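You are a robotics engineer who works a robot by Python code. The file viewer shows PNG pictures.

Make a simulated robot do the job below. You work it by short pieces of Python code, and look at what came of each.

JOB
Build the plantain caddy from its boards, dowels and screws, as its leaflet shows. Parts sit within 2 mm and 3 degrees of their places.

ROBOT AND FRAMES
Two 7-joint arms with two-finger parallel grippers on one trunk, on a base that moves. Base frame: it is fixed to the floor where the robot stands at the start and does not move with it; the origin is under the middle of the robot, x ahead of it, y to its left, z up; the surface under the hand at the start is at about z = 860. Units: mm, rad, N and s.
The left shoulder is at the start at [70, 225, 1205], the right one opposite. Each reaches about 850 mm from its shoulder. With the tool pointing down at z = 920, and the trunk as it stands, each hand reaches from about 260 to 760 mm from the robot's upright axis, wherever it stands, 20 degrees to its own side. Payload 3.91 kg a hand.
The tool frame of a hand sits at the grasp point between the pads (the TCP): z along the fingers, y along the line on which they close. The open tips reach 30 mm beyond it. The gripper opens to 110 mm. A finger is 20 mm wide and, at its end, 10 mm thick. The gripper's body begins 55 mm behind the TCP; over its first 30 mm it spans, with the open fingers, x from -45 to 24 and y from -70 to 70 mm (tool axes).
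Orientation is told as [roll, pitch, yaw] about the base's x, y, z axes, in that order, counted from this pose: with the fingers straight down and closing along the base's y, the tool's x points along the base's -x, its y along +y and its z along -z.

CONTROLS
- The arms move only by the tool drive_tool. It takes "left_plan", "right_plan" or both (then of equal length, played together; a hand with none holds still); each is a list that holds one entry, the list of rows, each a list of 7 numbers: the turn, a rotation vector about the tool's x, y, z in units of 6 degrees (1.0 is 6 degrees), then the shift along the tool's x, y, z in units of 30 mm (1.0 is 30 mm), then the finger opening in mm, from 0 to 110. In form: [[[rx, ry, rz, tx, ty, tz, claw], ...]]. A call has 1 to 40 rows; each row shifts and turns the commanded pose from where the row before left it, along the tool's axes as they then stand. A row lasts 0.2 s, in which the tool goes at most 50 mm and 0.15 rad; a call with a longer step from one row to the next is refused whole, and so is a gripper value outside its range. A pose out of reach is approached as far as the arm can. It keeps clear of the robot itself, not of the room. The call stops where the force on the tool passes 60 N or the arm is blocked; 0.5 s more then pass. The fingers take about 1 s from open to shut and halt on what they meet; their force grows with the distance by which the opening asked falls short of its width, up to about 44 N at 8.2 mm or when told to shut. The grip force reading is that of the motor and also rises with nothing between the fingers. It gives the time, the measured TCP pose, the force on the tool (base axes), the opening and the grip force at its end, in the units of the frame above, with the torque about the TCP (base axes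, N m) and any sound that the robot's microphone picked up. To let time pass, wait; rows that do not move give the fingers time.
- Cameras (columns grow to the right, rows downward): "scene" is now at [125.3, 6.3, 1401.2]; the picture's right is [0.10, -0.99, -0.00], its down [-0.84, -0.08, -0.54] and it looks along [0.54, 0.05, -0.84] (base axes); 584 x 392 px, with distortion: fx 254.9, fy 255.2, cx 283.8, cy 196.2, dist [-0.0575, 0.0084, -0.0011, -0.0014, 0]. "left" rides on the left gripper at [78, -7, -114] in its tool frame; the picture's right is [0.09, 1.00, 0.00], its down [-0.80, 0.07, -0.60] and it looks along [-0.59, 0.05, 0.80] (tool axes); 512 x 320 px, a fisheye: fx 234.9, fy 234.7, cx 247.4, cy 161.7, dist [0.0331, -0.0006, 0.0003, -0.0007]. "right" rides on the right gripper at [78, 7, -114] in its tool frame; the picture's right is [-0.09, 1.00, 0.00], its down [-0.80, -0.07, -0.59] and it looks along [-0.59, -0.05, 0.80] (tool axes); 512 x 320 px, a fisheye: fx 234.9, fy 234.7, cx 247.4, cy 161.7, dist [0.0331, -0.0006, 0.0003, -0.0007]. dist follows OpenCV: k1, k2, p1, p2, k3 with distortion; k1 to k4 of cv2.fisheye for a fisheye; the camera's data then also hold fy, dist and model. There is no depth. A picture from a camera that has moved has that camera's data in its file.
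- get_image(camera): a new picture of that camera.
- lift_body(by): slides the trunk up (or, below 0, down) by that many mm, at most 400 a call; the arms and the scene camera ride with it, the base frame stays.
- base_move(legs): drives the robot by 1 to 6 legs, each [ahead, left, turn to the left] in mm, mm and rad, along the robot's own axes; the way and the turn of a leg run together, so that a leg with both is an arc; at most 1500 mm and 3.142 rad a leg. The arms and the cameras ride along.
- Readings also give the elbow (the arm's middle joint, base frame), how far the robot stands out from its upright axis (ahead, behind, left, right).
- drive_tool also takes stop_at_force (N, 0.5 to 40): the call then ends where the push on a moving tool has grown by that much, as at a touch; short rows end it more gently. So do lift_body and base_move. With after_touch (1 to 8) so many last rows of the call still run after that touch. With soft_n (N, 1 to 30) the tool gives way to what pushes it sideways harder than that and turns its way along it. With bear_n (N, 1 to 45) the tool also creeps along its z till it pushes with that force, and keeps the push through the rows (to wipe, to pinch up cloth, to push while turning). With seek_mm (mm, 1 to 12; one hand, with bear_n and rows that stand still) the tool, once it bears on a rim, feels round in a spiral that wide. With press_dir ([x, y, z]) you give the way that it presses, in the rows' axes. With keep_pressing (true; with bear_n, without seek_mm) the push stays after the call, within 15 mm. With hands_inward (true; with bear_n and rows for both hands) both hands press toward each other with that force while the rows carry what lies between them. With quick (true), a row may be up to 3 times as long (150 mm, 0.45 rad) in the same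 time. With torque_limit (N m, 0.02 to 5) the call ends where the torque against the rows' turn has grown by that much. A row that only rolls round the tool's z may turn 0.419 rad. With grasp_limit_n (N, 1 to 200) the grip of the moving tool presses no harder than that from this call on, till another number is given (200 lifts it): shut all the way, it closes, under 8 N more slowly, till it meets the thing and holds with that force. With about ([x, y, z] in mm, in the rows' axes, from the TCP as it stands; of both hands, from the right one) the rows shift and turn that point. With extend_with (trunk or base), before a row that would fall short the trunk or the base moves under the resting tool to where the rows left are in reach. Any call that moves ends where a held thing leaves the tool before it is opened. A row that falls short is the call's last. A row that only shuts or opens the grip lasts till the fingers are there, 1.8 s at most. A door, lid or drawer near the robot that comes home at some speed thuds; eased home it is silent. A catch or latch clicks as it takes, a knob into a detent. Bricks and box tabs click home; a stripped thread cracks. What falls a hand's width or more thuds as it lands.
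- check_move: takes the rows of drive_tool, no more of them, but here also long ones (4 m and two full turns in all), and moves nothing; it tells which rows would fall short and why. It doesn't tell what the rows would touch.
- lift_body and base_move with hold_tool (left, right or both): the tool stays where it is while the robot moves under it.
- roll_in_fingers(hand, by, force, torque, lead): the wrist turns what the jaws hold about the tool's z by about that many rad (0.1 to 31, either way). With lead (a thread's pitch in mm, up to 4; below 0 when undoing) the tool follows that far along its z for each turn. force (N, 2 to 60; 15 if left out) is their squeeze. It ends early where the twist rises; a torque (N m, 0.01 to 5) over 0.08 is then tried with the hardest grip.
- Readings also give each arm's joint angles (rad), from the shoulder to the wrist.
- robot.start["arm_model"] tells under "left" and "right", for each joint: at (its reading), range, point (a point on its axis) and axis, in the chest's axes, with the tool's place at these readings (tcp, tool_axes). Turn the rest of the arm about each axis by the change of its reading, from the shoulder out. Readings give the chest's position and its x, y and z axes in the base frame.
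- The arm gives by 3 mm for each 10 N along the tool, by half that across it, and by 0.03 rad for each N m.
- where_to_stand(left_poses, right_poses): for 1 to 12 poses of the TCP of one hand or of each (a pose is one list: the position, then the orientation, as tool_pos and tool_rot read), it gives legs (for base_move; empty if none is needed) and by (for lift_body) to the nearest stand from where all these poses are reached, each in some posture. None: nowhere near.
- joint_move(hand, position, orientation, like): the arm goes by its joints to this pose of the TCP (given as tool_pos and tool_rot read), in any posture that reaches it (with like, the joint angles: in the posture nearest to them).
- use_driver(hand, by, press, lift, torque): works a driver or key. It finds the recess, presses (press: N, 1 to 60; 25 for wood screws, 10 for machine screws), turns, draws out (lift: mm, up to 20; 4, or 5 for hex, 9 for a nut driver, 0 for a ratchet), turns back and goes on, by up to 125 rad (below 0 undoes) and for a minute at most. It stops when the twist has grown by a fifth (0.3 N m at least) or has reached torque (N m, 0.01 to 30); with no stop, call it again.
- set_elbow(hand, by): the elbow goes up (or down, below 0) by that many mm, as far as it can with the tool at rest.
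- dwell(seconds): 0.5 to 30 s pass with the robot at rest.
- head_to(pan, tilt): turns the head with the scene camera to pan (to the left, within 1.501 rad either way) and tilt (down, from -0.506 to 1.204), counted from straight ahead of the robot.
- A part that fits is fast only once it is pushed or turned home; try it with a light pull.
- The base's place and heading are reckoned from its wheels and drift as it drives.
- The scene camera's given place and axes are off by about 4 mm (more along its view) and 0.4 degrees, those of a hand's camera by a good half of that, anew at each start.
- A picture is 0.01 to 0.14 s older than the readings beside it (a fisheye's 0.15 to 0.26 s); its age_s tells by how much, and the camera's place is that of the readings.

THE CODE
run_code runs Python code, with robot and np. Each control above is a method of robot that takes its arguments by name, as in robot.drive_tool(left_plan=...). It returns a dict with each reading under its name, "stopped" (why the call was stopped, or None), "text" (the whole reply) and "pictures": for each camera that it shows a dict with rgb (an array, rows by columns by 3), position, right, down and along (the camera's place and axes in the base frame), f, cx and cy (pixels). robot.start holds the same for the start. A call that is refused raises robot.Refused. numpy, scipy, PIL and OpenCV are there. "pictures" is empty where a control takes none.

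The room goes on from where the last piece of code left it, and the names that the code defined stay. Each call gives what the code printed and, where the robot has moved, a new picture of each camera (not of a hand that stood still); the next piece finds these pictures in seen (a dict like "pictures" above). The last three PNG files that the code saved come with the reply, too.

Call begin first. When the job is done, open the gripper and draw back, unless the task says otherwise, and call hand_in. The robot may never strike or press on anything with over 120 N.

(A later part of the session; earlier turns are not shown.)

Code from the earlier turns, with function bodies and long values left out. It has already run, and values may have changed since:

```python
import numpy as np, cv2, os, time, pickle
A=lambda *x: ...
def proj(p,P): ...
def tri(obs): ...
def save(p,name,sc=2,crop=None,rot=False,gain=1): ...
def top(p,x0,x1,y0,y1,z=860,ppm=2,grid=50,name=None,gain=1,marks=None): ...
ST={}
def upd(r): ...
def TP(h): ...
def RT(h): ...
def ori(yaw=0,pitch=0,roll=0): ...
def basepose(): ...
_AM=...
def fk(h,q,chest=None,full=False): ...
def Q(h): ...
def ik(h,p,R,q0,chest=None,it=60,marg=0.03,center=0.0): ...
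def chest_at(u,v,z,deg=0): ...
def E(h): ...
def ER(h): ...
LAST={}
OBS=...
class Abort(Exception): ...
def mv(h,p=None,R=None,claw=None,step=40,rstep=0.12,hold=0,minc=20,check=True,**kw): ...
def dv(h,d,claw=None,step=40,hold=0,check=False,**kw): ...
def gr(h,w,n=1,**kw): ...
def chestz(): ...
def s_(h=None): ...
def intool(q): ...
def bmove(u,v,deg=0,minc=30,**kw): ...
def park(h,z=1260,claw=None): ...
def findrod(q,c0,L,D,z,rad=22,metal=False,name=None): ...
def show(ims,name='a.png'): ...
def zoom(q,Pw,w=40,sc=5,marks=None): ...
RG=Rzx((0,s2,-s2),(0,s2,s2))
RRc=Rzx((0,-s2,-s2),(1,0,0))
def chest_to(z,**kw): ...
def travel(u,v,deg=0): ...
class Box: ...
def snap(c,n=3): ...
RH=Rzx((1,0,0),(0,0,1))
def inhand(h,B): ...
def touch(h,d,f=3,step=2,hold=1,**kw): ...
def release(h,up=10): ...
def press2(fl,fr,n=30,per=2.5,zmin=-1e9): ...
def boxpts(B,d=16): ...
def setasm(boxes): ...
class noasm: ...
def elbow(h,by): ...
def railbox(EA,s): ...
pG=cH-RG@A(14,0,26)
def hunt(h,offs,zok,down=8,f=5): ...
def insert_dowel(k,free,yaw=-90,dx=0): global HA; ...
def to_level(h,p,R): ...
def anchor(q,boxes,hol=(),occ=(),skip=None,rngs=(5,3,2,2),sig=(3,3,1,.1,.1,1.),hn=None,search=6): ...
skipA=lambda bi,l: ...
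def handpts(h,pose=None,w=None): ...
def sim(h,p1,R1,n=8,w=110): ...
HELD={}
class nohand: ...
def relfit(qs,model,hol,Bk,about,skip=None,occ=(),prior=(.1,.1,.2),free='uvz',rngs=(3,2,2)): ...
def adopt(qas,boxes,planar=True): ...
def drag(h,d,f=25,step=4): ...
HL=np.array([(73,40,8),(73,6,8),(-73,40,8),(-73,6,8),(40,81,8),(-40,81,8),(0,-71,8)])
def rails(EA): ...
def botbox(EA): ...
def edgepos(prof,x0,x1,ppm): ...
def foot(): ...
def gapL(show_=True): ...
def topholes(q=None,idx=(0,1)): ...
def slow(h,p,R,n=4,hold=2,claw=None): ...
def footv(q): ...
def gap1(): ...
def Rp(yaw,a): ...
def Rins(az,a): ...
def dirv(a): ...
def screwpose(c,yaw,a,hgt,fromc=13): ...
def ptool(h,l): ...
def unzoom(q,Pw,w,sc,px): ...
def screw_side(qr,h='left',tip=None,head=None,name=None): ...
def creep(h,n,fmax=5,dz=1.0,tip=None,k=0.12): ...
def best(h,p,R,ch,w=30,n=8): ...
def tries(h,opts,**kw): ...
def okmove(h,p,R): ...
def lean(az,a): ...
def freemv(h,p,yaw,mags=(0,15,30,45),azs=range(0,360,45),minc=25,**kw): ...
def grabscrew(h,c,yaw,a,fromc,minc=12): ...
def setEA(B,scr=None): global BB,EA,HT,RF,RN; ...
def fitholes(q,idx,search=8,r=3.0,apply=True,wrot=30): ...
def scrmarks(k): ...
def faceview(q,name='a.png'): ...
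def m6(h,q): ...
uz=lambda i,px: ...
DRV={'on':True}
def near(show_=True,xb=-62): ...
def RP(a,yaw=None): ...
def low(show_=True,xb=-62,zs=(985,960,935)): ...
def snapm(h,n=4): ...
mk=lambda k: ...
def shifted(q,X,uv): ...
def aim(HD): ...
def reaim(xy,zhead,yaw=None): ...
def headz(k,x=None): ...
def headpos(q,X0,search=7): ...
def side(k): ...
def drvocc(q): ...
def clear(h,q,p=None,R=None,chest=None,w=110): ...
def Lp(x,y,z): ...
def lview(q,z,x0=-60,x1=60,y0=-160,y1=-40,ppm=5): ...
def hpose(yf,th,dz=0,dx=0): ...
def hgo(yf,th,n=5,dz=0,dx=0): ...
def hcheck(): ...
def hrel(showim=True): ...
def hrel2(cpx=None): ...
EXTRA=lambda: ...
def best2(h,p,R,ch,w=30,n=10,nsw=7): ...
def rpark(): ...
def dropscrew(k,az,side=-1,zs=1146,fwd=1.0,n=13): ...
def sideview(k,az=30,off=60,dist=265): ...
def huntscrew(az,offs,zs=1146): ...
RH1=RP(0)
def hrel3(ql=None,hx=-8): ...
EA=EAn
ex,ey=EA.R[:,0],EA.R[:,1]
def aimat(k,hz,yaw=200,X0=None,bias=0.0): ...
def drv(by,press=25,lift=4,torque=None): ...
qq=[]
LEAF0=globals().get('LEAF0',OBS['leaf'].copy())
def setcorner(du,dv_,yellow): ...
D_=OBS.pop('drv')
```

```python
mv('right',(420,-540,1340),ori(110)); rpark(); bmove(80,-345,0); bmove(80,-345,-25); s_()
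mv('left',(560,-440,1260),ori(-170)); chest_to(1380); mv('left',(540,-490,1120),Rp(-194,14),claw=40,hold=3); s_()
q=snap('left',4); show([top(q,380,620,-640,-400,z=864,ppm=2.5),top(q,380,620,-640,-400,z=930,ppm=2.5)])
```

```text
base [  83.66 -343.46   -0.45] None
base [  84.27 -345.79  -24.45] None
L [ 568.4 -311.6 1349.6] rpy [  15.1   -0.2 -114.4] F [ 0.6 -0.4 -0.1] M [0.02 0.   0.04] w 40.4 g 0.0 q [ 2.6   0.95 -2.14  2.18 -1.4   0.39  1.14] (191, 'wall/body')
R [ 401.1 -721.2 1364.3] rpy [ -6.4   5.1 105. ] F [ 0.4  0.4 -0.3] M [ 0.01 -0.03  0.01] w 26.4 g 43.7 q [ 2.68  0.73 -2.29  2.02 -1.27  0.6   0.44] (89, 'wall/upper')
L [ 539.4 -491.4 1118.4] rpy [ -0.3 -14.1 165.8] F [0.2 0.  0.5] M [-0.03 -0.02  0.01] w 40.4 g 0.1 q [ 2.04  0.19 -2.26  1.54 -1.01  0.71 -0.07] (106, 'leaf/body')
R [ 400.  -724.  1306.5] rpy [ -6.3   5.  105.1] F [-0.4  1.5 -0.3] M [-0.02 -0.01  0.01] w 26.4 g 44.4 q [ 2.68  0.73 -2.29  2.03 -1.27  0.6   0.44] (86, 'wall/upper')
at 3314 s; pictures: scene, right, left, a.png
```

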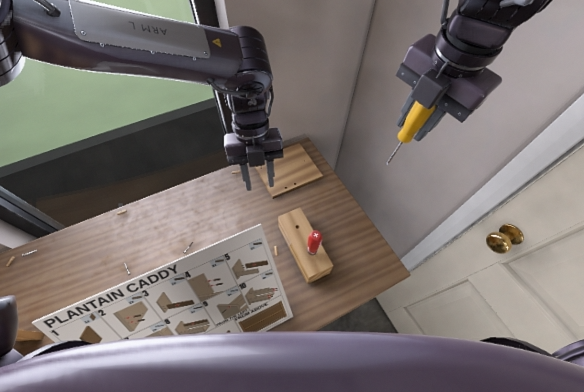

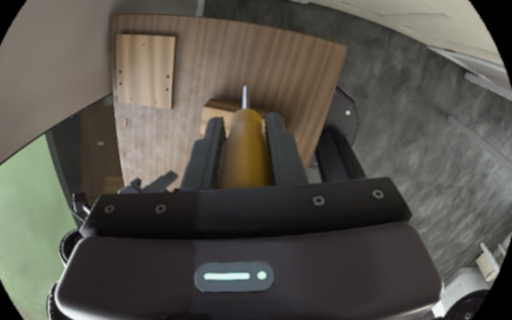

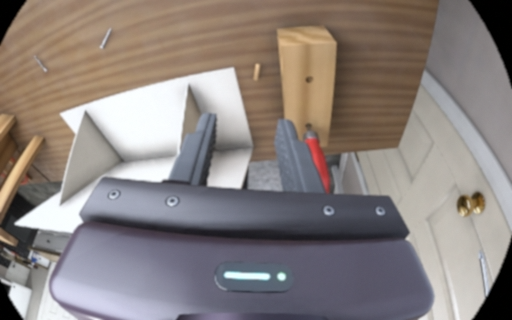

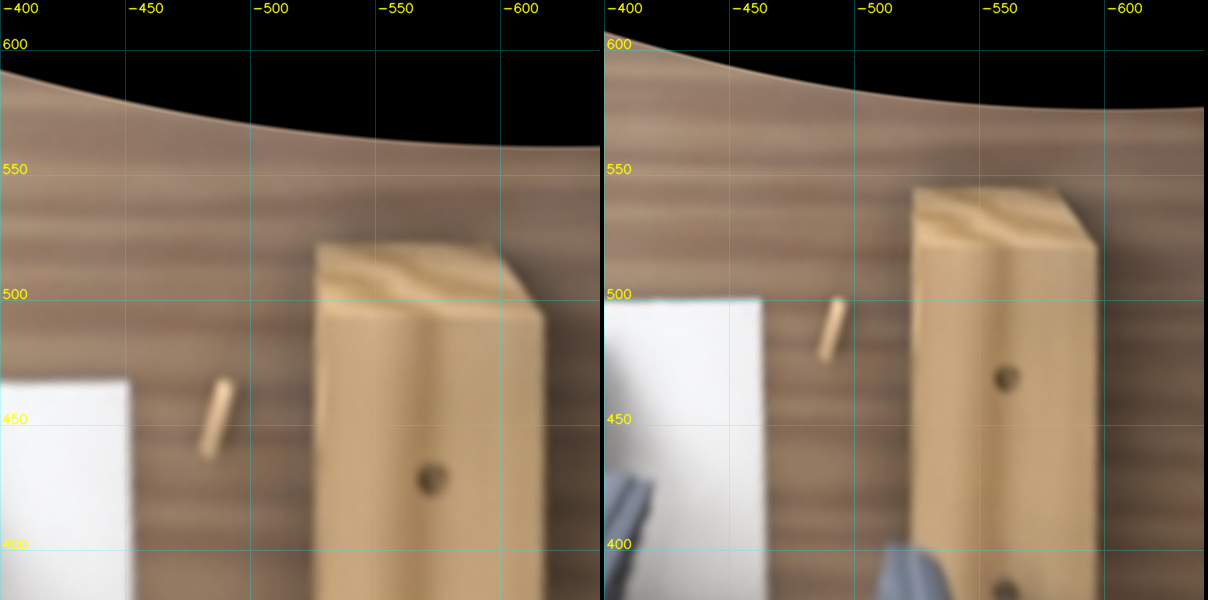

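```python
setcorner(0,-2,False); c,a,sc=findrod(q,(453,-486),30,8,864,rad=8); print(c,a,sc)
p,R=screwpose(c,-188,14,100,4); mv('left',p+A(15,0,0),R,claw=17,hold=2,minc=15); s_('left')
p,R=screwpose(c,-188,14,30,4); mv('left',p,R,step=15,hold=4,minc=4); s_('left'); q=snap('left',4); c2,a,sc=findrod(q,c,30,8,864,rad=6); print(c2,a,sc,'tool-est',(q['tool'][0]-E('left')).round(1))
show([LAST['rod'],zoom(q,c,60,3)])
```

```text
[ 453.67 -486.67  864.  ] 163.5 0.3073476254940033
L [ 470.4 -486.3  991. ] rpy [  0.1 -14.2 171.6] F [ 0.4  0.1 -0.4] M [ 0.04 -0.02  0.  ] w 17.4 g 0.0 q [ 1.74  0.2  -2.23  1.63 -0.9   0.37  0.14] (34, 'drv/fing')
L [ 453.9 -486.   921.7] rpy [ -0.1 -14.3 172.2] F [-0.   0.6 -0.2] M [ 0.03  0.01 -0.06] w 17.4 g 0.1 q [ 1.54  0.16 -2.24  1.5  -0.88  0.26  0.09] (11, 'drv/fing')
[ 453.33 -485.67  864.  ] 165.0 0.44182413816452026 tool-est [-0.4  0.1 -0.3]
at 3317 s; pictures: scene, left, a.png
```

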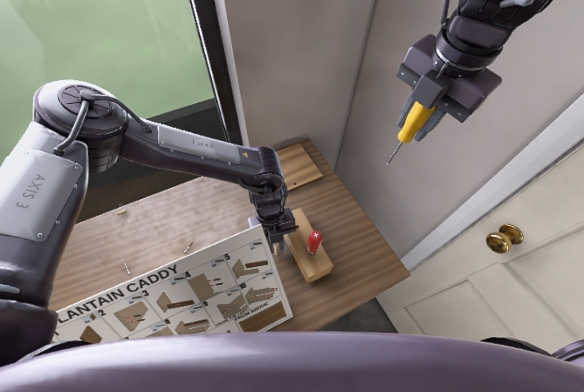

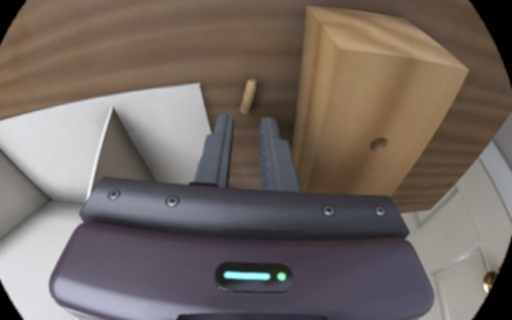

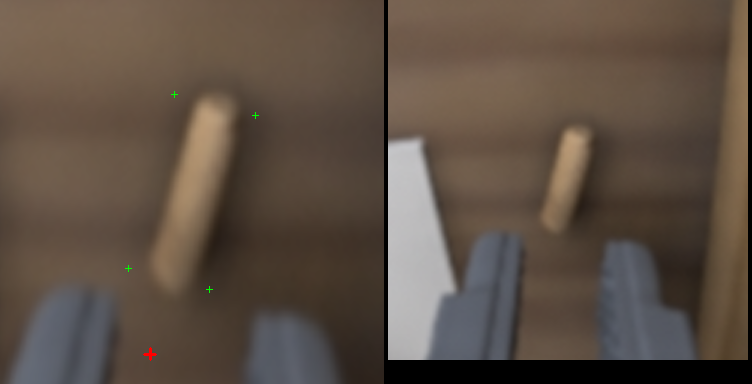

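```python
p,R=screwpose(c2+A(0.3,0.5,0),-190,14,7,4); mv('left',p,R,step=6,hold=3,minc=0)
s=touch('left',(0,0,-12),2.5,1); zt=(TP('left')+RT('left')@A(10,0,30))[2]; print(bool(s),zt)
assert s and zt<863
dv('left',(0,0,0.3),hold=1); gr('left',0); print(ST['left_gripper_width']); dv('left',(3,1,30),step=8,hold=1); print(ST['left_gripper_width'])
def laydown(h,xy,R,w=20,minc=12):
    lo=max((R@A(10,0,30))[2]*-1,(R@A(-10,0,30))[2]*-1)
    mv(h,A(xy[0],xy[1],860+lo+25),R,minc=minc); mv(h,A(xy[0],xy[1],860+lo+6),R,step=8,hold=2,minc=minc-5)
    s=touch(h,(0,0,-12),2.5,1); print('down',bool(s),round(TP(h)[2]-lo,1))
    if not s: raise Abort('no table')
    gr(h,w,3); dv(h,(0,0,15),step=4); dv(h,(0,0,45),step=15,hold=3); return snap(h,3)
mv('left',(540,-478,1000),None,minc=8); mv('left',(620,-420,960),None)
q=laydown('left',(620,-410),Rp(-190,14)); c,a,sc=findrod(q,(620,-410),30,8,864,rad=15); print(c,a,sc); DW={'a':(c,a)}; show([LAST['rod']])
```

```text
True 861.368271794272
6.2
6.2
down True 860.9
[ 619.   -409.33  864.  ] 169.5 0.42140012979507446
at 3334 s; pictures: scene, left, a.png
```

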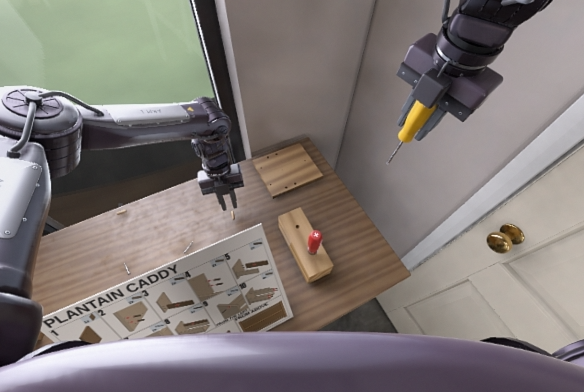

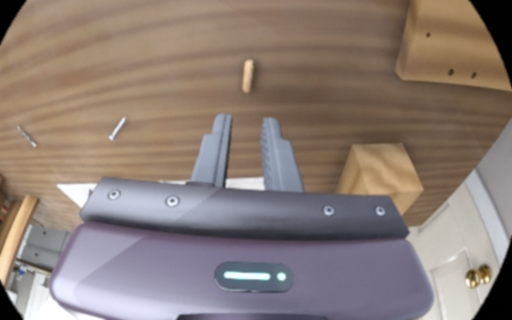

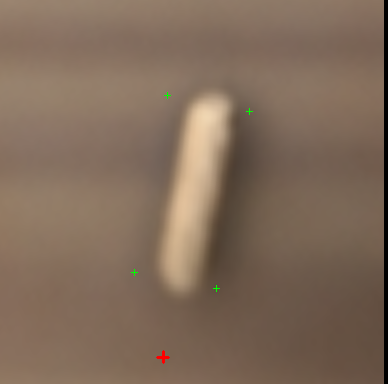

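```python
import time, inspect
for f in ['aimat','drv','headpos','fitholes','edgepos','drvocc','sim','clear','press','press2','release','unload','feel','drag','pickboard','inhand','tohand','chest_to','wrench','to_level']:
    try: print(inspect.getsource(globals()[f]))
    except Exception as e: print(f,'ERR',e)
print({k:(np.array(v).shape) for k,v in OBS.items()})
```

```text
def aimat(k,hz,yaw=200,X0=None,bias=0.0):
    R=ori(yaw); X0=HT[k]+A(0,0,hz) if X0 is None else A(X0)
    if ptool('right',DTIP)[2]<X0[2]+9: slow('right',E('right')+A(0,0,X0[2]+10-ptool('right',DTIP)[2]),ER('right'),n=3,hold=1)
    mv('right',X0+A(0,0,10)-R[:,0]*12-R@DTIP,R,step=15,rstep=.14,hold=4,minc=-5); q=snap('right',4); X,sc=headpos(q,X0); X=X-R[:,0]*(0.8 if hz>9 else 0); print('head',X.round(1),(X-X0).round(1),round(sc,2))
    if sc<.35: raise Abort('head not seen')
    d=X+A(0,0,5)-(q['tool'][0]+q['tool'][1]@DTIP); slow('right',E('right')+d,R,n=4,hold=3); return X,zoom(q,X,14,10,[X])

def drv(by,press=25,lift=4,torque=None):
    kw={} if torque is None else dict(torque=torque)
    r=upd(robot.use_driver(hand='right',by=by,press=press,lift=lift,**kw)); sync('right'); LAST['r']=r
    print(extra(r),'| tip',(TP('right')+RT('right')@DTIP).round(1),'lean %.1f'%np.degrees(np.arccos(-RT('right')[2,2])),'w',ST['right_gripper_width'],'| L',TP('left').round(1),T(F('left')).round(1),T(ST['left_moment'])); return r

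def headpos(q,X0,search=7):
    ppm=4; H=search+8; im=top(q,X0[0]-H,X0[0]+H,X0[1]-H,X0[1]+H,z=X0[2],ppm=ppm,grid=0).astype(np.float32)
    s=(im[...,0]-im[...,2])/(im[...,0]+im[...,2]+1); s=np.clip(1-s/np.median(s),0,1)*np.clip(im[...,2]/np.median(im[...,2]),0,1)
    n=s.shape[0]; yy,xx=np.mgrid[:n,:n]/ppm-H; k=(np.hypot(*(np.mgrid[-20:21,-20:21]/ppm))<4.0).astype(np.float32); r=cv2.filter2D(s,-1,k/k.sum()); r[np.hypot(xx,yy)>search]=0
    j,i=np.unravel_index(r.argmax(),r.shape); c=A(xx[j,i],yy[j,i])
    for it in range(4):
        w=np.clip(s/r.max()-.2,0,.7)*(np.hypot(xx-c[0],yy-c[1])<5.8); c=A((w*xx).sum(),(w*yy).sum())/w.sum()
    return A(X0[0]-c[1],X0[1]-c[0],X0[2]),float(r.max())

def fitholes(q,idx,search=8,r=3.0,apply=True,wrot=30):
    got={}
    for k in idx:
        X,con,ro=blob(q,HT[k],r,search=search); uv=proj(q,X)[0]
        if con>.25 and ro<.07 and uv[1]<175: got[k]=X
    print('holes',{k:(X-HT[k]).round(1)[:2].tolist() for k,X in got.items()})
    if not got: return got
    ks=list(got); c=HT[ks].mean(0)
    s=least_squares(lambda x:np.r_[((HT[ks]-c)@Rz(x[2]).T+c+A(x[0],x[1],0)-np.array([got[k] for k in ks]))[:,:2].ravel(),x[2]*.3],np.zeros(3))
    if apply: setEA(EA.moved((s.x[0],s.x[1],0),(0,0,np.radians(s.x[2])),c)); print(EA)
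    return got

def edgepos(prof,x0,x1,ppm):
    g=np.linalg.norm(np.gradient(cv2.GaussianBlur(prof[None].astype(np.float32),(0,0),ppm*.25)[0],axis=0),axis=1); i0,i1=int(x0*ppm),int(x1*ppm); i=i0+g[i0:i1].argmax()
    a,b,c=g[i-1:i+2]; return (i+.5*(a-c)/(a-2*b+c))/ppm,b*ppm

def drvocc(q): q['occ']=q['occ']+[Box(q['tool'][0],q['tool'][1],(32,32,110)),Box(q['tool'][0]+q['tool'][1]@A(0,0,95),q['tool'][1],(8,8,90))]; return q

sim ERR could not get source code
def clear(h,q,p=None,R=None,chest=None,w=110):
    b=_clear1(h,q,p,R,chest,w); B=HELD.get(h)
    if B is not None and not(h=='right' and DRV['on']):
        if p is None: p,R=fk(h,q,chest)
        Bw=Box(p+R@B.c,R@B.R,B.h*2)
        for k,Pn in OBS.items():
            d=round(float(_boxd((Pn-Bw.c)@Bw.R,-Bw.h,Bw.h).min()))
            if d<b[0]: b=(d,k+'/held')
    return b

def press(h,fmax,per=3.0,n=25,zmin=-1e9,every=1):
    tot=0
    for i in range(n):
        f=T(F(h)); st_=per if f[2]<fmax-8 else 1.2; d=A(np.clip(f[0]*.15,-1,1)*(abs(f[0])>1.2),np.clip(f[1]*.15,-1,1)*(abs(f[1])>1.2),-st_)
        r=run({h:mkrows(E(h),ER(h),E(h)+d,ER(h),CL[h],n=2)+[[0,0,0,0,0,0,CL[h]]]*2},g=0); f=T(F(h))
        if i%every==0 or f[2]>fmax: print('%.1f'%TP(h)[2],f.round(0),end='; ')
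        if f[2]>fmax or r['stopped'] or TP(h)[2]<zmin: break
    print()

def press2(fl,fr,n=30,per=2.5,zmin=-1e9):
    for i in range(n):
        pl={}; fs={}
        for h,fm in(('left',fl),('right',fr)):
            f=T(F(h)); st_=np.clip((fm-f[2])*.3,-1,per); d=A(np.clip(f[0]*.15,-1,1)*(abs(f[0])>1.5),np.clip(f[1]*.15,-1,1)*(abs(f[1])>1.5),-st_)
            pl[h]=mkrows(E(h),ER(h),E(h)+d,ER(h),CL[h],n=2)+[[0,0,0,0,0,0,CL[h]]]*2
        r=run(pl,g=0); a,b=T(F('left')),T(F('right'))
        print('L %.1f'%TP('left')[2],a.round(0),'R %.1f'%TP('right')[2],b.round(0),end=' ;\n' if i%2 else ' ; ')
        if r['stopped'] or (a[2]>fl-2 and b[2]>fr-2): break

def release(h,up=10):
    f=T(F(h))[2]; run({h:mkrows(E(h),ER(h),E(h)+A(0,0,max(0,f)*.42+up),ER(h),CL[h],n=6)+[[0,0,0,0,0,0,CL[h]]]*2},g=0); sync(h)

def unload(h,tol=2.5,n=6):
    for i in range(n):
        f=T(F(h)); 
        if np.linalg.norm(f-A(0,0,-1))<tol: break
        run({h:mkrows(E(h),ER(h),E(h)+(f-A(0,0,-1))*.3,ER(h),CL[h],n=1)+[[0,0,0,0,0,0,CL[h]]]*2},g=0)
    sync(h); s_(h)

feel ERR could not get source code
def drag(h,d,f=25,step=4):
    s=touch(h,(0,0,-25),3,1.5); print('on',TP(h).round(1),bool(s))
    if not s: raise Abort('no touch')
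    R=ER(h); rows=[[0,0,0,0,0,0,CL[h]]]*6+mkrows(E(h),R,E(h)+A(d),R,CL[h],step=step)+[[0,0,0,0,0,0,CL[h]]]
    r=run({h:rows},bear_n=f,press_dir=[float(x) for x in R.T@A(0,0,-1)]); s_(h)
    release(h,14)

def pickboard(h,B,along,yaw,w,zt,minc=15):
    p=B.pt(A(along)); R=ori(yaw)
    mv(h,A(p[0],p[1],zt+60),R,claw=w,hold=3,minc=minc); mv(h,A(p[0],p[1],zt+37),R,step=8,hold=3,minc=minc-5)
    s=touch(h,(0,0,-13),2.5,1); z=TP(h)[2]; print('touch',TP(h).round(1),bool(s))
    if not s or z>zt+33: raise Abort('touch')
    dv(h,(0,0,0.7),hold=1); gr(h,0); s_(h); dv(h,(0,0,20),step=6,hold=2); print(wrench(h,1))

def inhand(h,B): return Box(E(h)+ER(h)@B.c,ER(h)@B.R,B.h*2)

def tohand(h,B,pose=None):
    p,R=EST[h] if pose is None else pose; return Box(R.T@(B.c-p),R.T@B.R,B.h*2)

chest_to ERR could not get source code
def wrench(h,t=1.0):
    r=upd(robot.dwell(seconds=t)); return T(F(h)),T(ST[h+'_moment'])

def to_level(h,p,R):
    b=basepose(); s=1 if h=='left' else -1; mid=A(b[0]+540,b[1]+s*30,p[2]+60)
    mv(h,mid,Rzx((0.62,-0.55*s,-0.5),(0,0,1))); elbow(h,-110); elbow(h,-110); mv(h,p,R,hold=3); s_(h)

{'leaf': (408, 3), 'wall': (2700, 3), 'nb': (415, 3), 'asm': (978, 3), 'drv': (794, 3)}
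at 3334 s; pictures: none, as the robot has not moved
```

```python
r=upd(robot.dwell(seconds=0.5)); s_(); print(basepose(),chestz(),ST.get('head pan'),[k for k in ST])
print(r['text'])
q=snap('scene',3); save(q,'a.png',2)
top(q,180,830,-820,330,z=860,ppm=1.1,name='b.png')
print(EA,pG,RG,RRc,HL,RH,DRV,HELD)
```

```text
L [ 619.  -410.8  953.2] rpy [  0.  -14.  169.7] F [-0.4  0.9  0. ] M [0.01 0.02 0.01] w 20.4 g 0.0 q [ 1.55  0.35 -2.18  1.16 -1.1   0.43 -0.47] (53, 'wall/cam')
R [ 399.6 -723.  1305.8] rpy [ -6.3   5.1 105.1] F [-0.7 -0.3  0.4] M [ 0.02 -0.01 -0.01] w 26.4 g 44.2 q [ 2.68  0.73 -2.29  2.03 -1.28  0.6   0.44] (86, 'wall/upper')
[  84.27 -345.79  -24.45] 1379.0 None ['stopped', 'text', 'clock', 'left_tool_pos', 'left_tool_rot', 'left_force', 'left_moment', 'left_gripper_width', 'left_grasp_force', 'left_joint angles', 'left_elbow', 'right_tool_pos', 'right_tool_rot', 'right_force', 'right_moment', 'right_gripper_width', 'right_grasp_force', 'right_joint angles', 'right_elbow', 'trunk travel left (down, up)', 'robot x, y, heading', 'stands out', 'chest position', 'chest axes', 'head pan, tilt', 'arm_model', "right joints allow a turn about the tool's z of", 'left_mean force', 'right_mean force', "left joints allow a turn about the tool's z of", 'left hand out of reach, approached as far as the arm can', 'stopped in row 25 (left hand)', 'stopped in row 15 (left hand)', 'stopped in row 14 (left hand)', 'stopped in row 17 (left hand)', 'stopped in row 11 (right hand)', 'stopped in row 18 (left hand)', 'stopped in row 4 (left hand)', 'stopped in row 16 (left hand)', 'stopped in row 10 (right hand)', 'the left tool went since the first touch', 'stopped in row 5 (left hand)', 'stopped in row 21 (left hand)', 'stopped in row 1 (left hand)', 'stopped in row 9 (left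 hand)', 'stopped in row 8 (left hand)', 'stopped in row 11 (left hand)', 'stopped in row 10 (left hand)', 'stopped in row 12 (left hand)', 'stopped in row 13 (left hand)', 'stopped in row 23 (right hand)', 'stopped in row 5 (right hand)', 'stopped in row 21 (right hand)', 'stopped in row 16 (right hand)', 'stopped in row 2 (right hand)', 'stopped in row 24 (left hand)', 'stopped in row 23 (left hand)', 'stopped in row 28 (right hand)', 'stopped in row 6 (right hand)', 'stopped in row 3 (right hand)', 'stopped in row 31 (left hand)', 'stopped in row 12 (right hand)', 'stopped in row 25 (right hand)', 'stopped in row 13 (right hand)', 'stopped in row 26 (right hand)', 'turned', 'stopped in row 6 (left hand)', 'stopped in row 7 (left hand)']
clock: 3334.2
left_tool_pos: [704.2, -236.6, 953.2]
left_tool_rot: [0.0, -0.244, -3.06]
left_force: [-0.6, 0.8, 0.0]
left_mean force: [-0.15, 0.37, 0.26]
left_moment: [0.01, 0.02, 0.01]
left_gripper_width: 20.4
left_grasp_force: 0.0
left_joint angles: [1.55, 0.346, -2.176, 1.164, -1.103, 0.426, -0.471]
left_elbow: [569.8, -64.1, 1361.0]
right_tool_pos: [573.1, -594.9, 1305.8]
right_tool_rot: [-0.11, 0.089, 2.096]
right_force: [-0.6, -0.5, 0.4]
right_mean force: [-0.58, -0.2, -0.63]
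right_moment: [0.02, -0.01, -0.01]
right_gripper_width: 26.4
right_grasp_force: 44.2
right_joint angles: [2.677, 0.73, -2.285, 2.026, -1.279, 0.602, 0.438]
right_elbow: [285.3, -749.5, 1580.8]
trunk travel left (down, up): [-874.0, 66.0]
robot x, y, heading: [170.9, -312.2, -0.165]
stands out: [643.0, 265.0, 392.0, 492.0]
chest position: [174.4, -316.1, 1379.0]
chest axes: [[0.9863, -0.1646, -0.0044], [0.1646, 0.9864, 0.0004], [0.0043, -0.0011, 1.0]]
head pan, tilt: [-0.002, 0.998]
Box([ 422.4  196.9 1138. ], rot [  0.     0.   -20.29]) [ 385.    226.72 1058.49] [[ 0.    1.    0.  ]
 [ 0.71 -0.    0.71]
 [ 0.71  0.   -0.71]] [[ 1.    0.    0.  ]
 [ 0.   -0.71 -0.71]
 [ 0.    0.71 -0.71]] [[ 73  40   8]
 [ 73   6   8]
 [-73  40   8]
 [-73   6   8]
 [ 40  81   8]
 [-40  81   8]
 [  0 -71   8]] [[ 0.  0.  1.]
 [ 0. -1.  0.]
 [ 1.  0.  0.]] {'on': True} {'left': None, 'right': Box([ 0.  0. 40.], rot [0. 0. 0.])}
at 3334 s; pictures: scene, a.png, b.png
```

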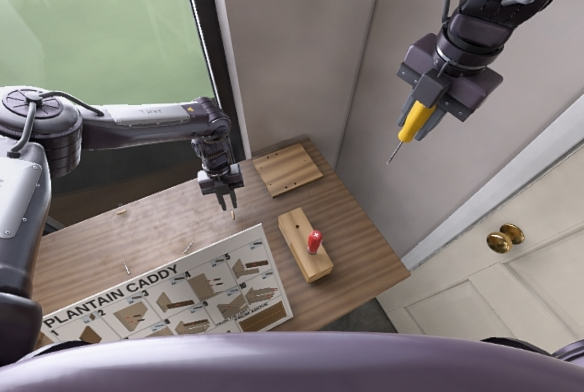

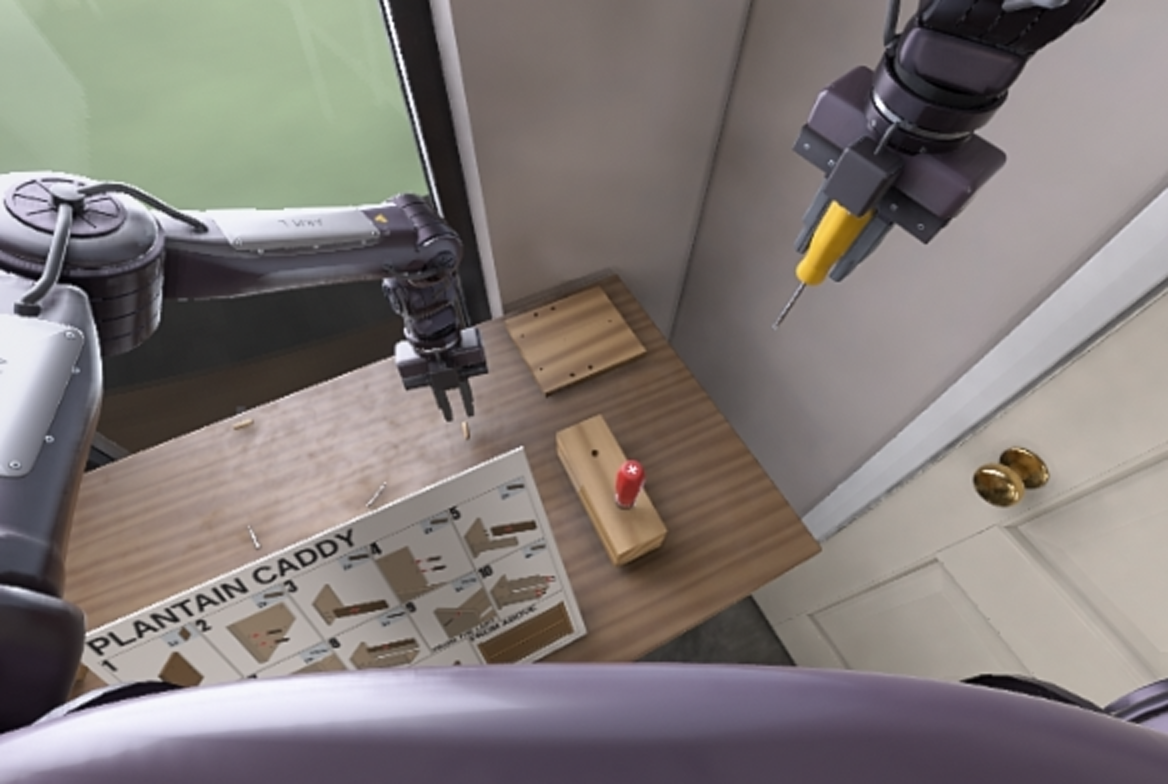

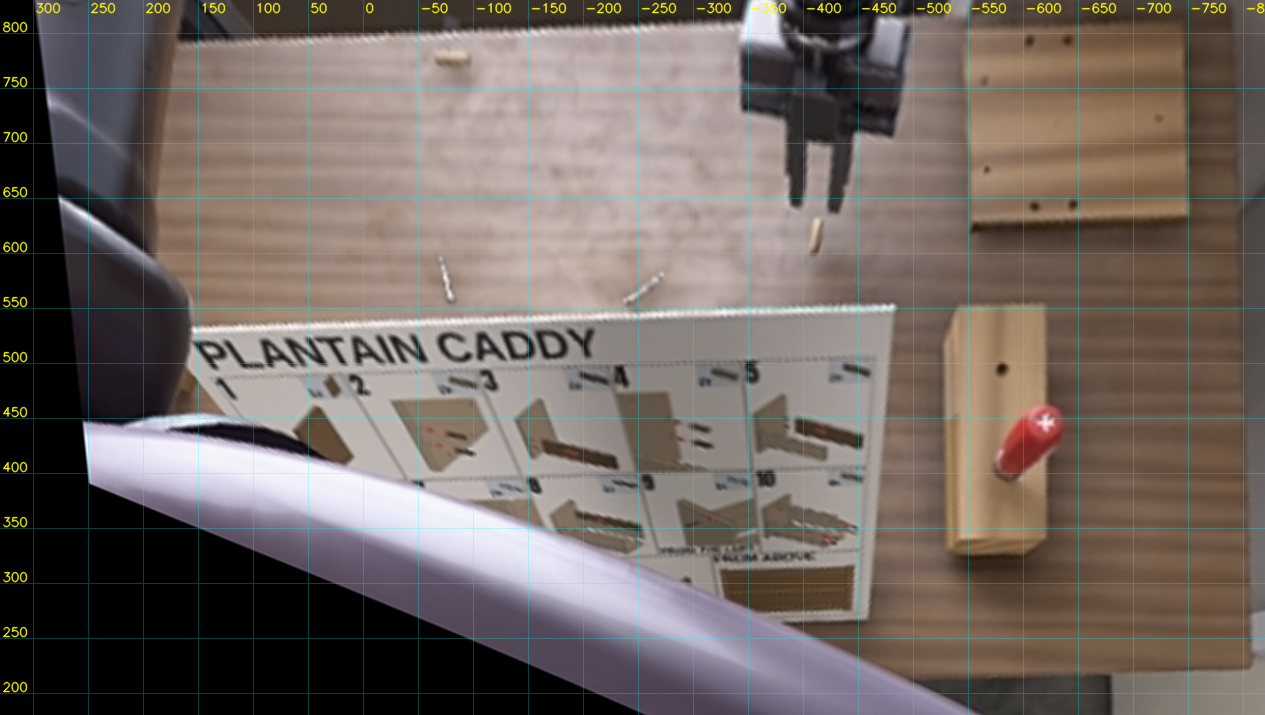

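```python
print(_AM['left']['rg'].T, fk('left',Q('left'),None,True)[2][1])
def endpose(c,yaw,a,hgt):
    R=Rp(yaw,a); corner=A(c[0],c[1],860+hgt)+dirv(yaw+180)*1.0; return corner-R@A(10,0,30),R
for c,yaw in (((775,-480),-12),):
    for a in (20,30):
        p,R=endpose(c,yaw,a,0)
        for b in ((84,-346,1379,-24.5),(84,-346,1330,-24.5),(95,-400,1340,-30),(95,-450,1340,-20),(95,-500,1330,-15)):
            print(c,a,b,best2('left',p,R,chest_at(*b),w=46))
```

```text
[[-1.15 -0.4  -2.57  0.03 -1.47 -2.01 -3.  ]
 [ 2.97  2.57  2.57  2.51  1.47  2.01  3.  ]] [ 239.79 -172.18 1379.09]
(775, -480) 20 (84, -346, 1379, -24.5) [(0.51, (8, 'wall/fing'), [0.8, 0.1, -0.6, 0.6, -0.5, -0.9, 1.1])]
(775, -480) 20 (84, -346, 1330, -24.5) [(0.61, (8, 'wall/fing'), [0.9, 0.2, -0.8, 0.7, -0.9, -0.9, 1.6])]
(775, -480) 20 (95, -400, 1340, -30) [(0.48, (8, 'wall/fing'), [0.8, 0.5, -0.8, 1.1, -1.0, -0.8, 1.8])]
(775, -480) 20 (95, -450, 1340, -20) [(0.5, (8, 'wall/fing'), [0.9, 0.4, -0.9, 1.0, -1.0, -0.8, 1.7])]
(775, -480) 20 (95, -500, 1330, -15) [(0.47, (8, 'wall/fing'), [1.0, 0.4, -1.0, 1.0, -1.0, -0.7, 1.7])]
(775, -480) 30 (84, -346, 1379, -24.5) [(0.69, (12, 'wall/fing'), [0.9, 0.3, -1.1, 0.8, -0.6, -0.7, 1.6])]
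(775, -480) 30 (84, -346, 1330, -24.5) [(0.72, (12, 'wall/fing'), [1.0, 0.4, -1.2, 1.0, -0.7, -0.8, 1.8])]
(775, -480) 30 (95, -400, 1340, -30) [(0.72, (12, 'wall/fing'), [0.8, 0.7, -1.0, 1.3, -0.7, -0.8, 1.8])]
(775, -480) 30 (95, -450, 1340, -20) [(0.73, (12, 'wall/fing'), [0.9, 0.6, -1.3, 1.2, -0.7, -0.7, 1.9])]
(775, -480) 30 (95, -500, 1330, -15) [(0.72, (12, 'wall/fing'), [1.0, 0.6, -1.4, 1.2, -0.7, -0.6, 1.9])]
at 3334 s; pictures: none, as the robot has not moved
```

```python
mv('left',(635,-410,1010),ori(170),claw=60)
for y in (80,-100):
    print(y,okmove('left',A(645,-420,1010),ori(y)), ik('left',A(645,-420,1010),ori(y),Q('left'))[0])
```

```text
80 (True, 'every row is in reach') [ 1.84  0.34 -2.42  1.44 -0.84  0.35 -1.77]
-100 (True, 'every row is in reach') [ 1.52  0.5  -1.85  1.33 -1.26  0.03  1.09]
at 3335 s; pictures: scene, left
```

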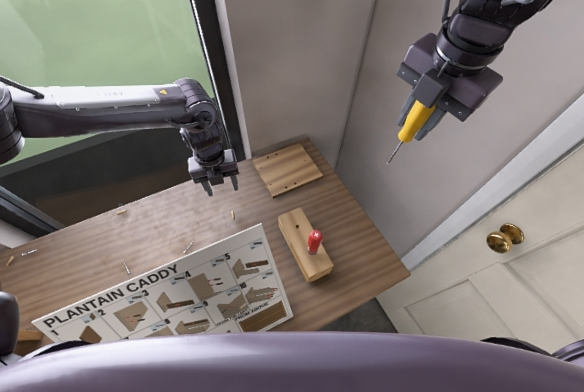

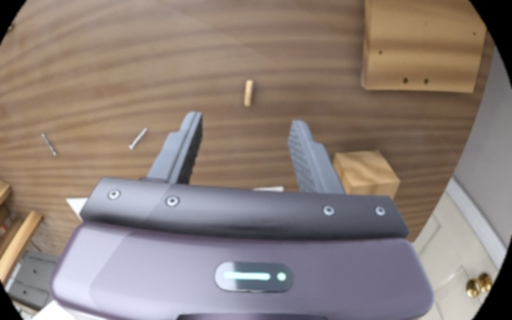

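```python
mv('left',A(660,-430,1010),ori(-100)); mv('left',A(700,-460,990),Rp(-12,22),claw=50)
p,R=endpose((775,-480),-12,22,60); mv('left',p-A(15,0,0),R,hold=3); s_('left')
q=snap('left',4); c,a,sc=findrod(q,(775,-480),30,8,864,rad=22); print(c,a,sc)
show([LAST['rod'],top(q,700,850,-560,-400,z=860,ppm=3,grid=25)])
```

```text
L [ 756.9 -478.8  950.8] rpy [  0.1 -22.2 -12. ] F [-0.9 -0.2 -0.2] M [-0.01 -0.05  0.03] w 50.0 g 0.1 q [ 1.26  0.33 -1.64  0.91 -0.96 -0.39  2.29] (24, 'wall/fing')
[ 780.67 -474.    864.  ] 70.5 0.25206390023231506
at 3343 s; pictures: scene, left, a.png
```

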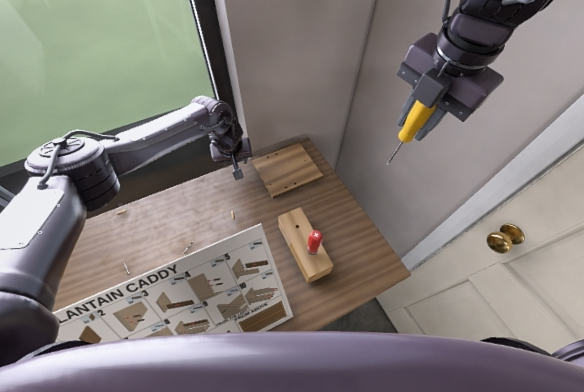

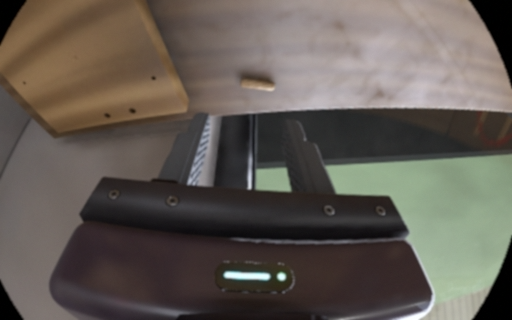

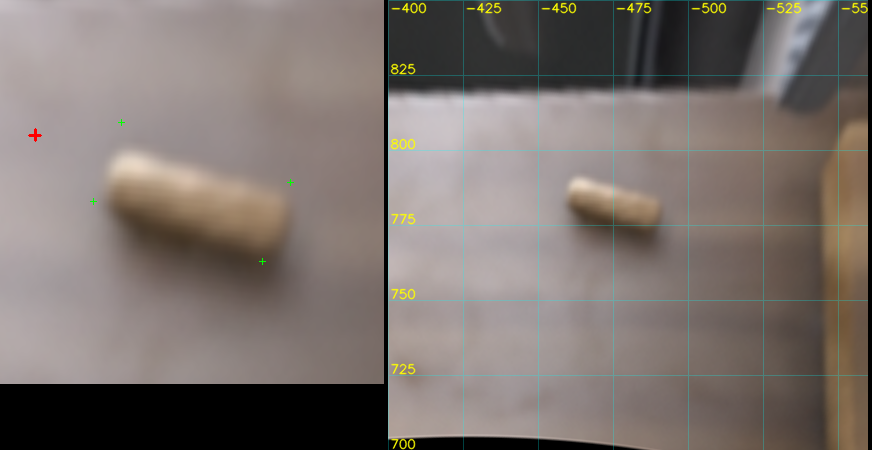

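```python
WALL0=OBS['wall'].copy(); OBS['wall']=WALL0+A(12,0,0)
def endgrab(h,c,yaw,a=18,fromc=6,minc=8):
    p,R=screwpose(c,yaw,a,25,fromc); mv(h,p,R,claw=46,step=12,hold=3,minc=minc)
    q=snap(h,4); c2,an,sc=findrod(q,c,30,8,864,rad=6); im=LAST['rod']; print('seen',c2.round(1),an,round(sc,2))
    p,R=screwpose(c,yaw,a,10,fromc); mv(h,p,R,step=6,hold=3,minc=minc)
    return im,zoom(snap(h,3),A(c[0],c[1],864),45,5,[A(c[0],c[1],864)])
show(endgrab('left',(781.5,-475),-15))
```

```text
seen [ 779.2 -473.3  864. ] 67.5 0.23
at 3347 s; pictures: scene, left, a.png
```

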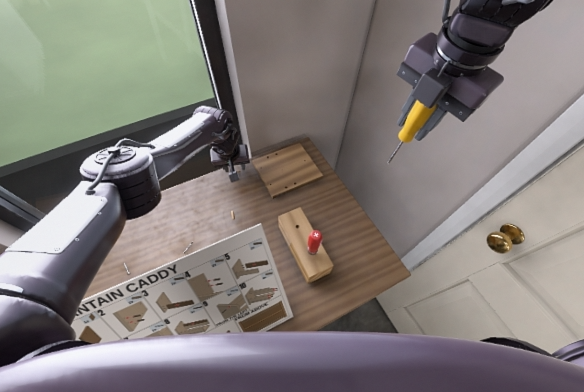

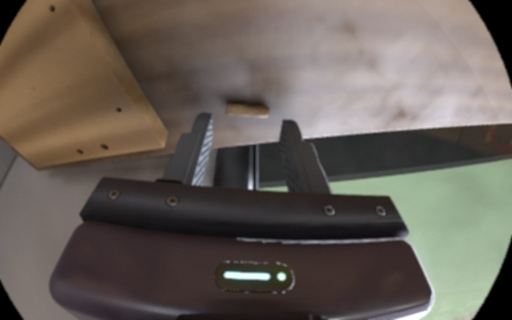

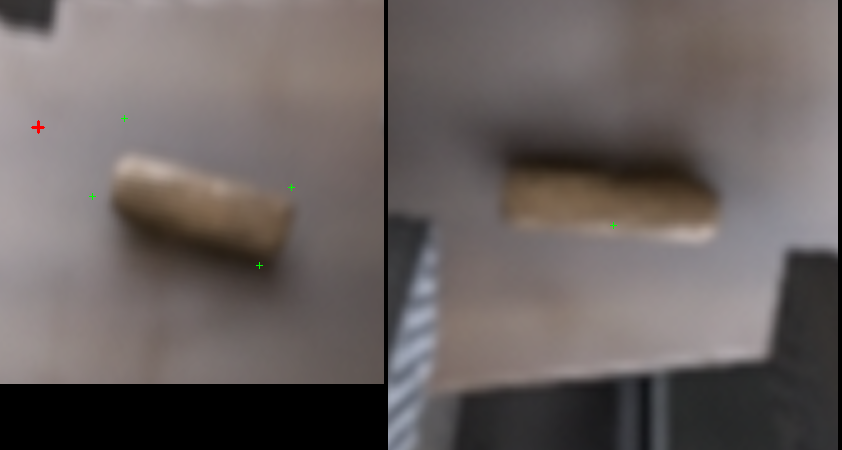

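```python
def endclose(h,c,yaw,a=18,fromc=6):
    p,R=screwpose(c,yaw,a,7,fromc); mv(h,p,R,step=4,hold=2,minc=5)
    s=touch(h,(0,0,-13),2.5,1); print('touch',bool(s),(TP(h)+RT(h)@A(10,0,30)).round(1))
    if not s: raise Abort('no table')
    dv(h,(0,0,0.2),hold=1); gr(h,0,grasp_limit_n=20); w=ST[h+'_gripper_width']; dv(h,(-8,0,25),step=8,hold=2); s_(h)
    return zoom(intool(snap(h,3)),(3,0,26),40,5)
show([endclose('left',(778,-474.3),-15)])
```

```text
touch True [ 773.2 -473.6  860.1]
L [ 764.9 -472.7  916.7] rpy [ -0.1 -17.8 -14.9] F [ 0.2 -0.1  0.7] M [ 0.02 -0.01 -0.01] w 29.4 g 17.6 q [ 1.22  0.23 -1.63  0.66 -0.94 -0.27  2.1 ] (26, 'wall/body')
at 3354 s; pictures: scene, left, a.png
```

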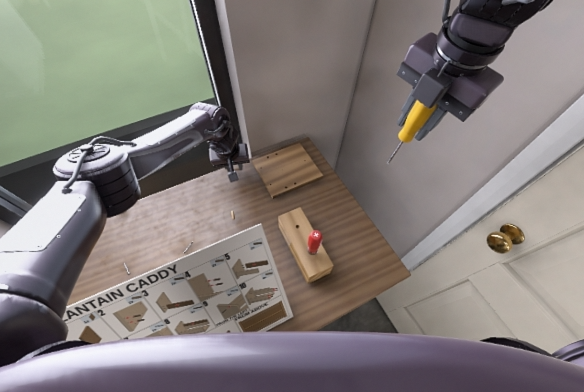

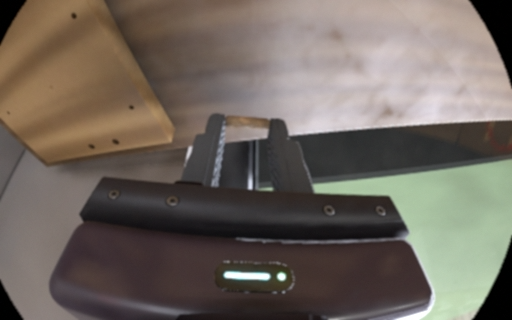

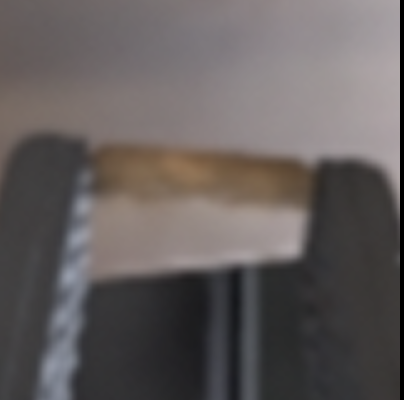

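```python
mv('left',(700,-420,950),Rp(-50,18),minc=15)
q=laydown('left',(655,-335),Rp(-90,18),w=46)
print(findrod(q,(655,-335),30,8,864,rad=15)); show([LAST['rod']])
```

```text
down True 861.8
(array([ 655.33, -339.  ,  864.  ]), np.float64(1.5), 0.3681296408176422)
at 3365 s; pictures: scene, left, a.png
```

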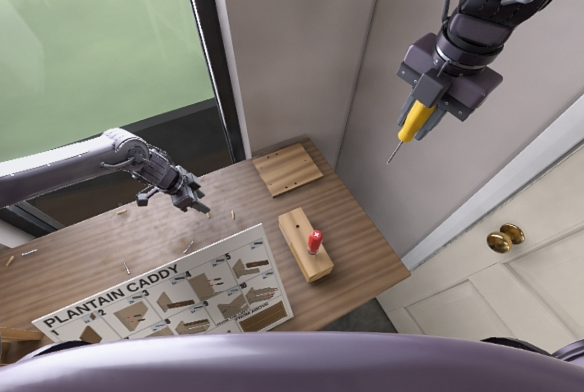

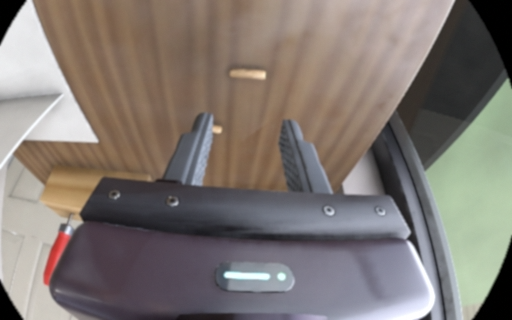

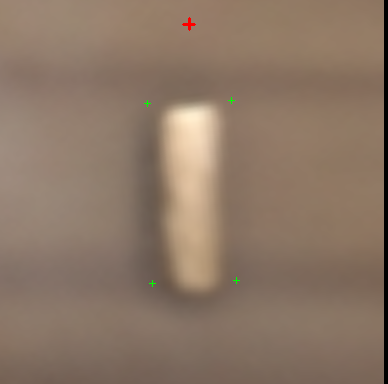

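```python
OBS['wall']=WALL0+A(2,0,0)
mv('left',(670,-230,980),Rp(-45,18)); p,R=screwpose((778,-75),0,22,60,20); mv('left',p,R,claw=50,hold=3,minc=15); s_('left')
q=snap('left',4); c,a,sc=findrod(q,(778,-75),30,8,864,rad=22); print(c,a,sc)
show([LAST['rod'],top(q,700,850,-150,10,z=860,ppm=3,grid=25)])
```

```text
L [758.4 -75.4 950. ] rpy [  0.1 -21.9  -0.2] F [-0.1 -0.2 -1. ] M [0.01 0.02 0.  ] w 50.0 g 0.1 q [ 1.2   1.3  -1.72  1.4  -0.72 -0.21  2.07] (30, 'wall/body')
[793.   -80.33 864.  ] 12.0 0.2832620441913605
at 3369 s; pictures: scene, left, a.png
```

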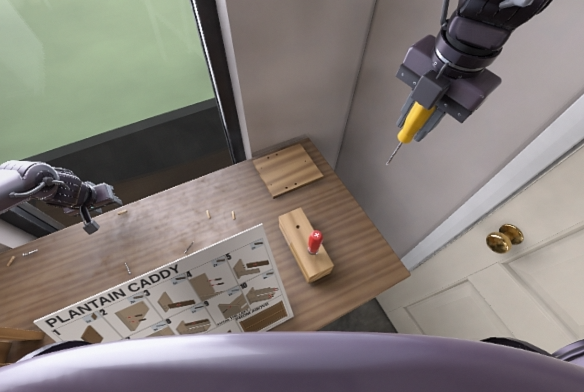

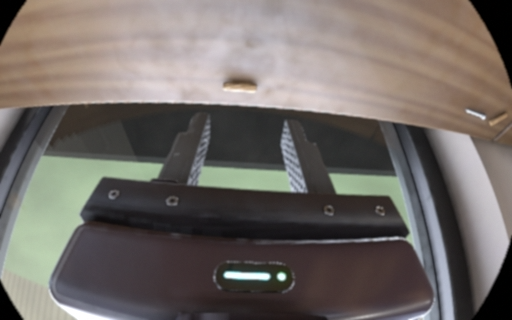

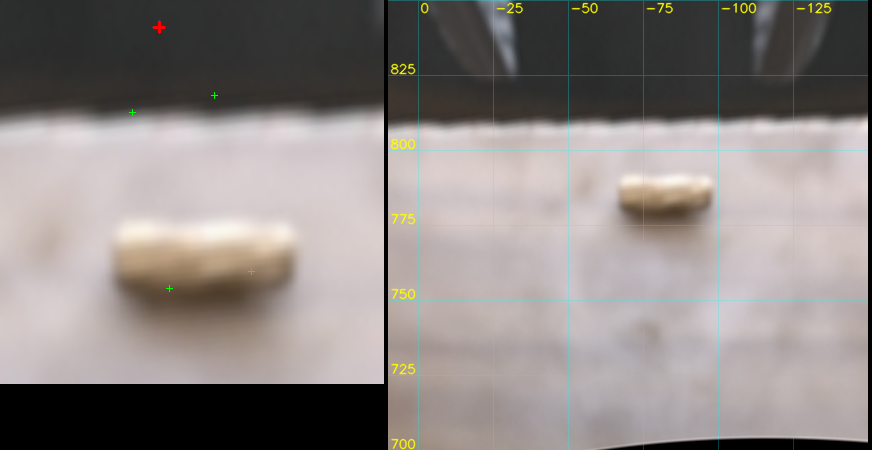

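```python
OBS['wall']=WALL0+A(4,0,0)
c=(780.5,-82.3); p,R=screwpose(c,0,22,11,6); mv('left',p,R,claw=46,step=10,hold=3,minc=5)
show([zoom(snap('left',3),A(c[0],c[1],864),45,6,[A(c[0],c[1]+s*15,864) for s in(-1,0,1)])])
```

```text
at 3371 s; pictures: scene, left, a.png
```

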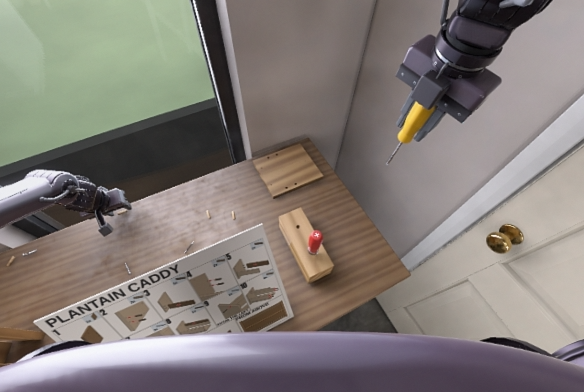

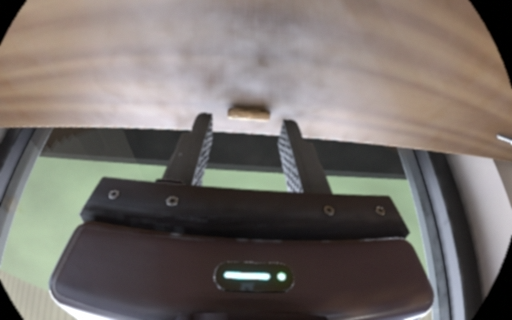

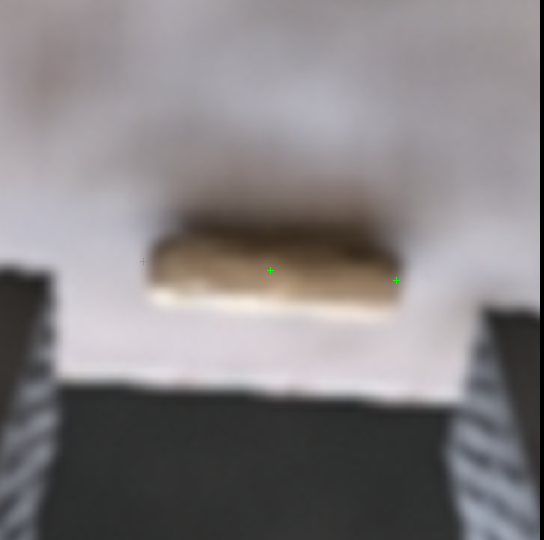

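```python
im=endclose('left',(780.5,-82),0,22,4.5)
if not 27<ST['left_gripper_width']<31: raise Abort('no dowel')
mv('left',(700,-160,950),Rp(-45,20),minc=15)
q=laydown('left',(660,-180),Rp(-90,22),w=46)
print(findrod(q,(660,-180),30,8,864,rad=15)); show([im,LAST['rod']])
```

```text
touch True [775.4 -82.4 860.2]
L [766.7 -84.2 917.7] rpy [  0.3 -21.9  -0.1] F [ 0.3  0.2 -0.1] M [-0.01 -0.01 -0.02] w 29.2 g 16.4 q [ 1.16  1.2  -1.76  1.29 -0.64 -0.18  2.07] (22, 'wall/body')
down True 860.1
(array([ 662., -187.,  864.]), np.float64(1.5), 0.32964470982551575)
at 3389 s; pictures: scene, left, a.png
```

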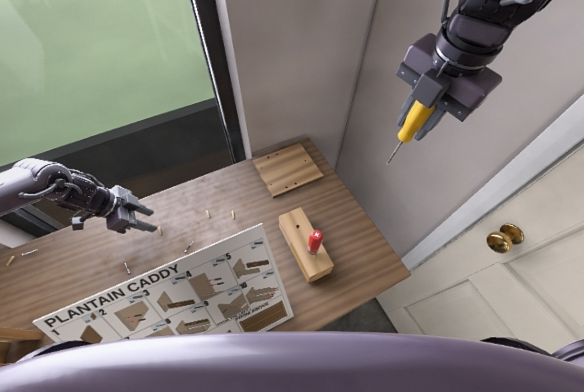

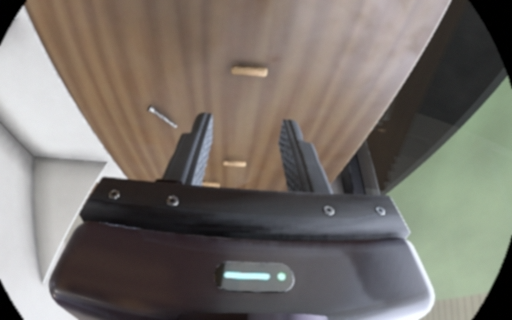

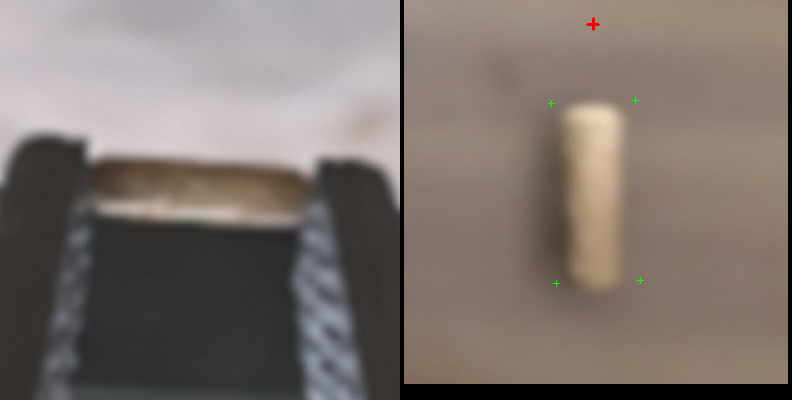

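```python
mv('left',(620,-110,990),ori(-110),claw=50); mv('left',(590,-75,960),ori(-168),hold=3); s_('left')
q=snap('left',4); c,a,sc=findrod(q,(579,-75),40,5,863,rad=20,metal=True); print(c,a,sc); show([LAST['rod']])
```

```text
L [589.9 -74.  960.5] rpy [  -0.2    0.1 -168.2] F [-0.5  0.2  0.6] M [-0.01  0.03  0.01] w 50.0 g 0.0 q [ 1.45  1.5  -1.97  1.79 -1.06 -0.12 -0.68] (118, 'asm/fore')
[579.33 -75.33 863.  ] 13.5 0.40612947940826416
at 3392 s; pictures: scene, left, a.png
```

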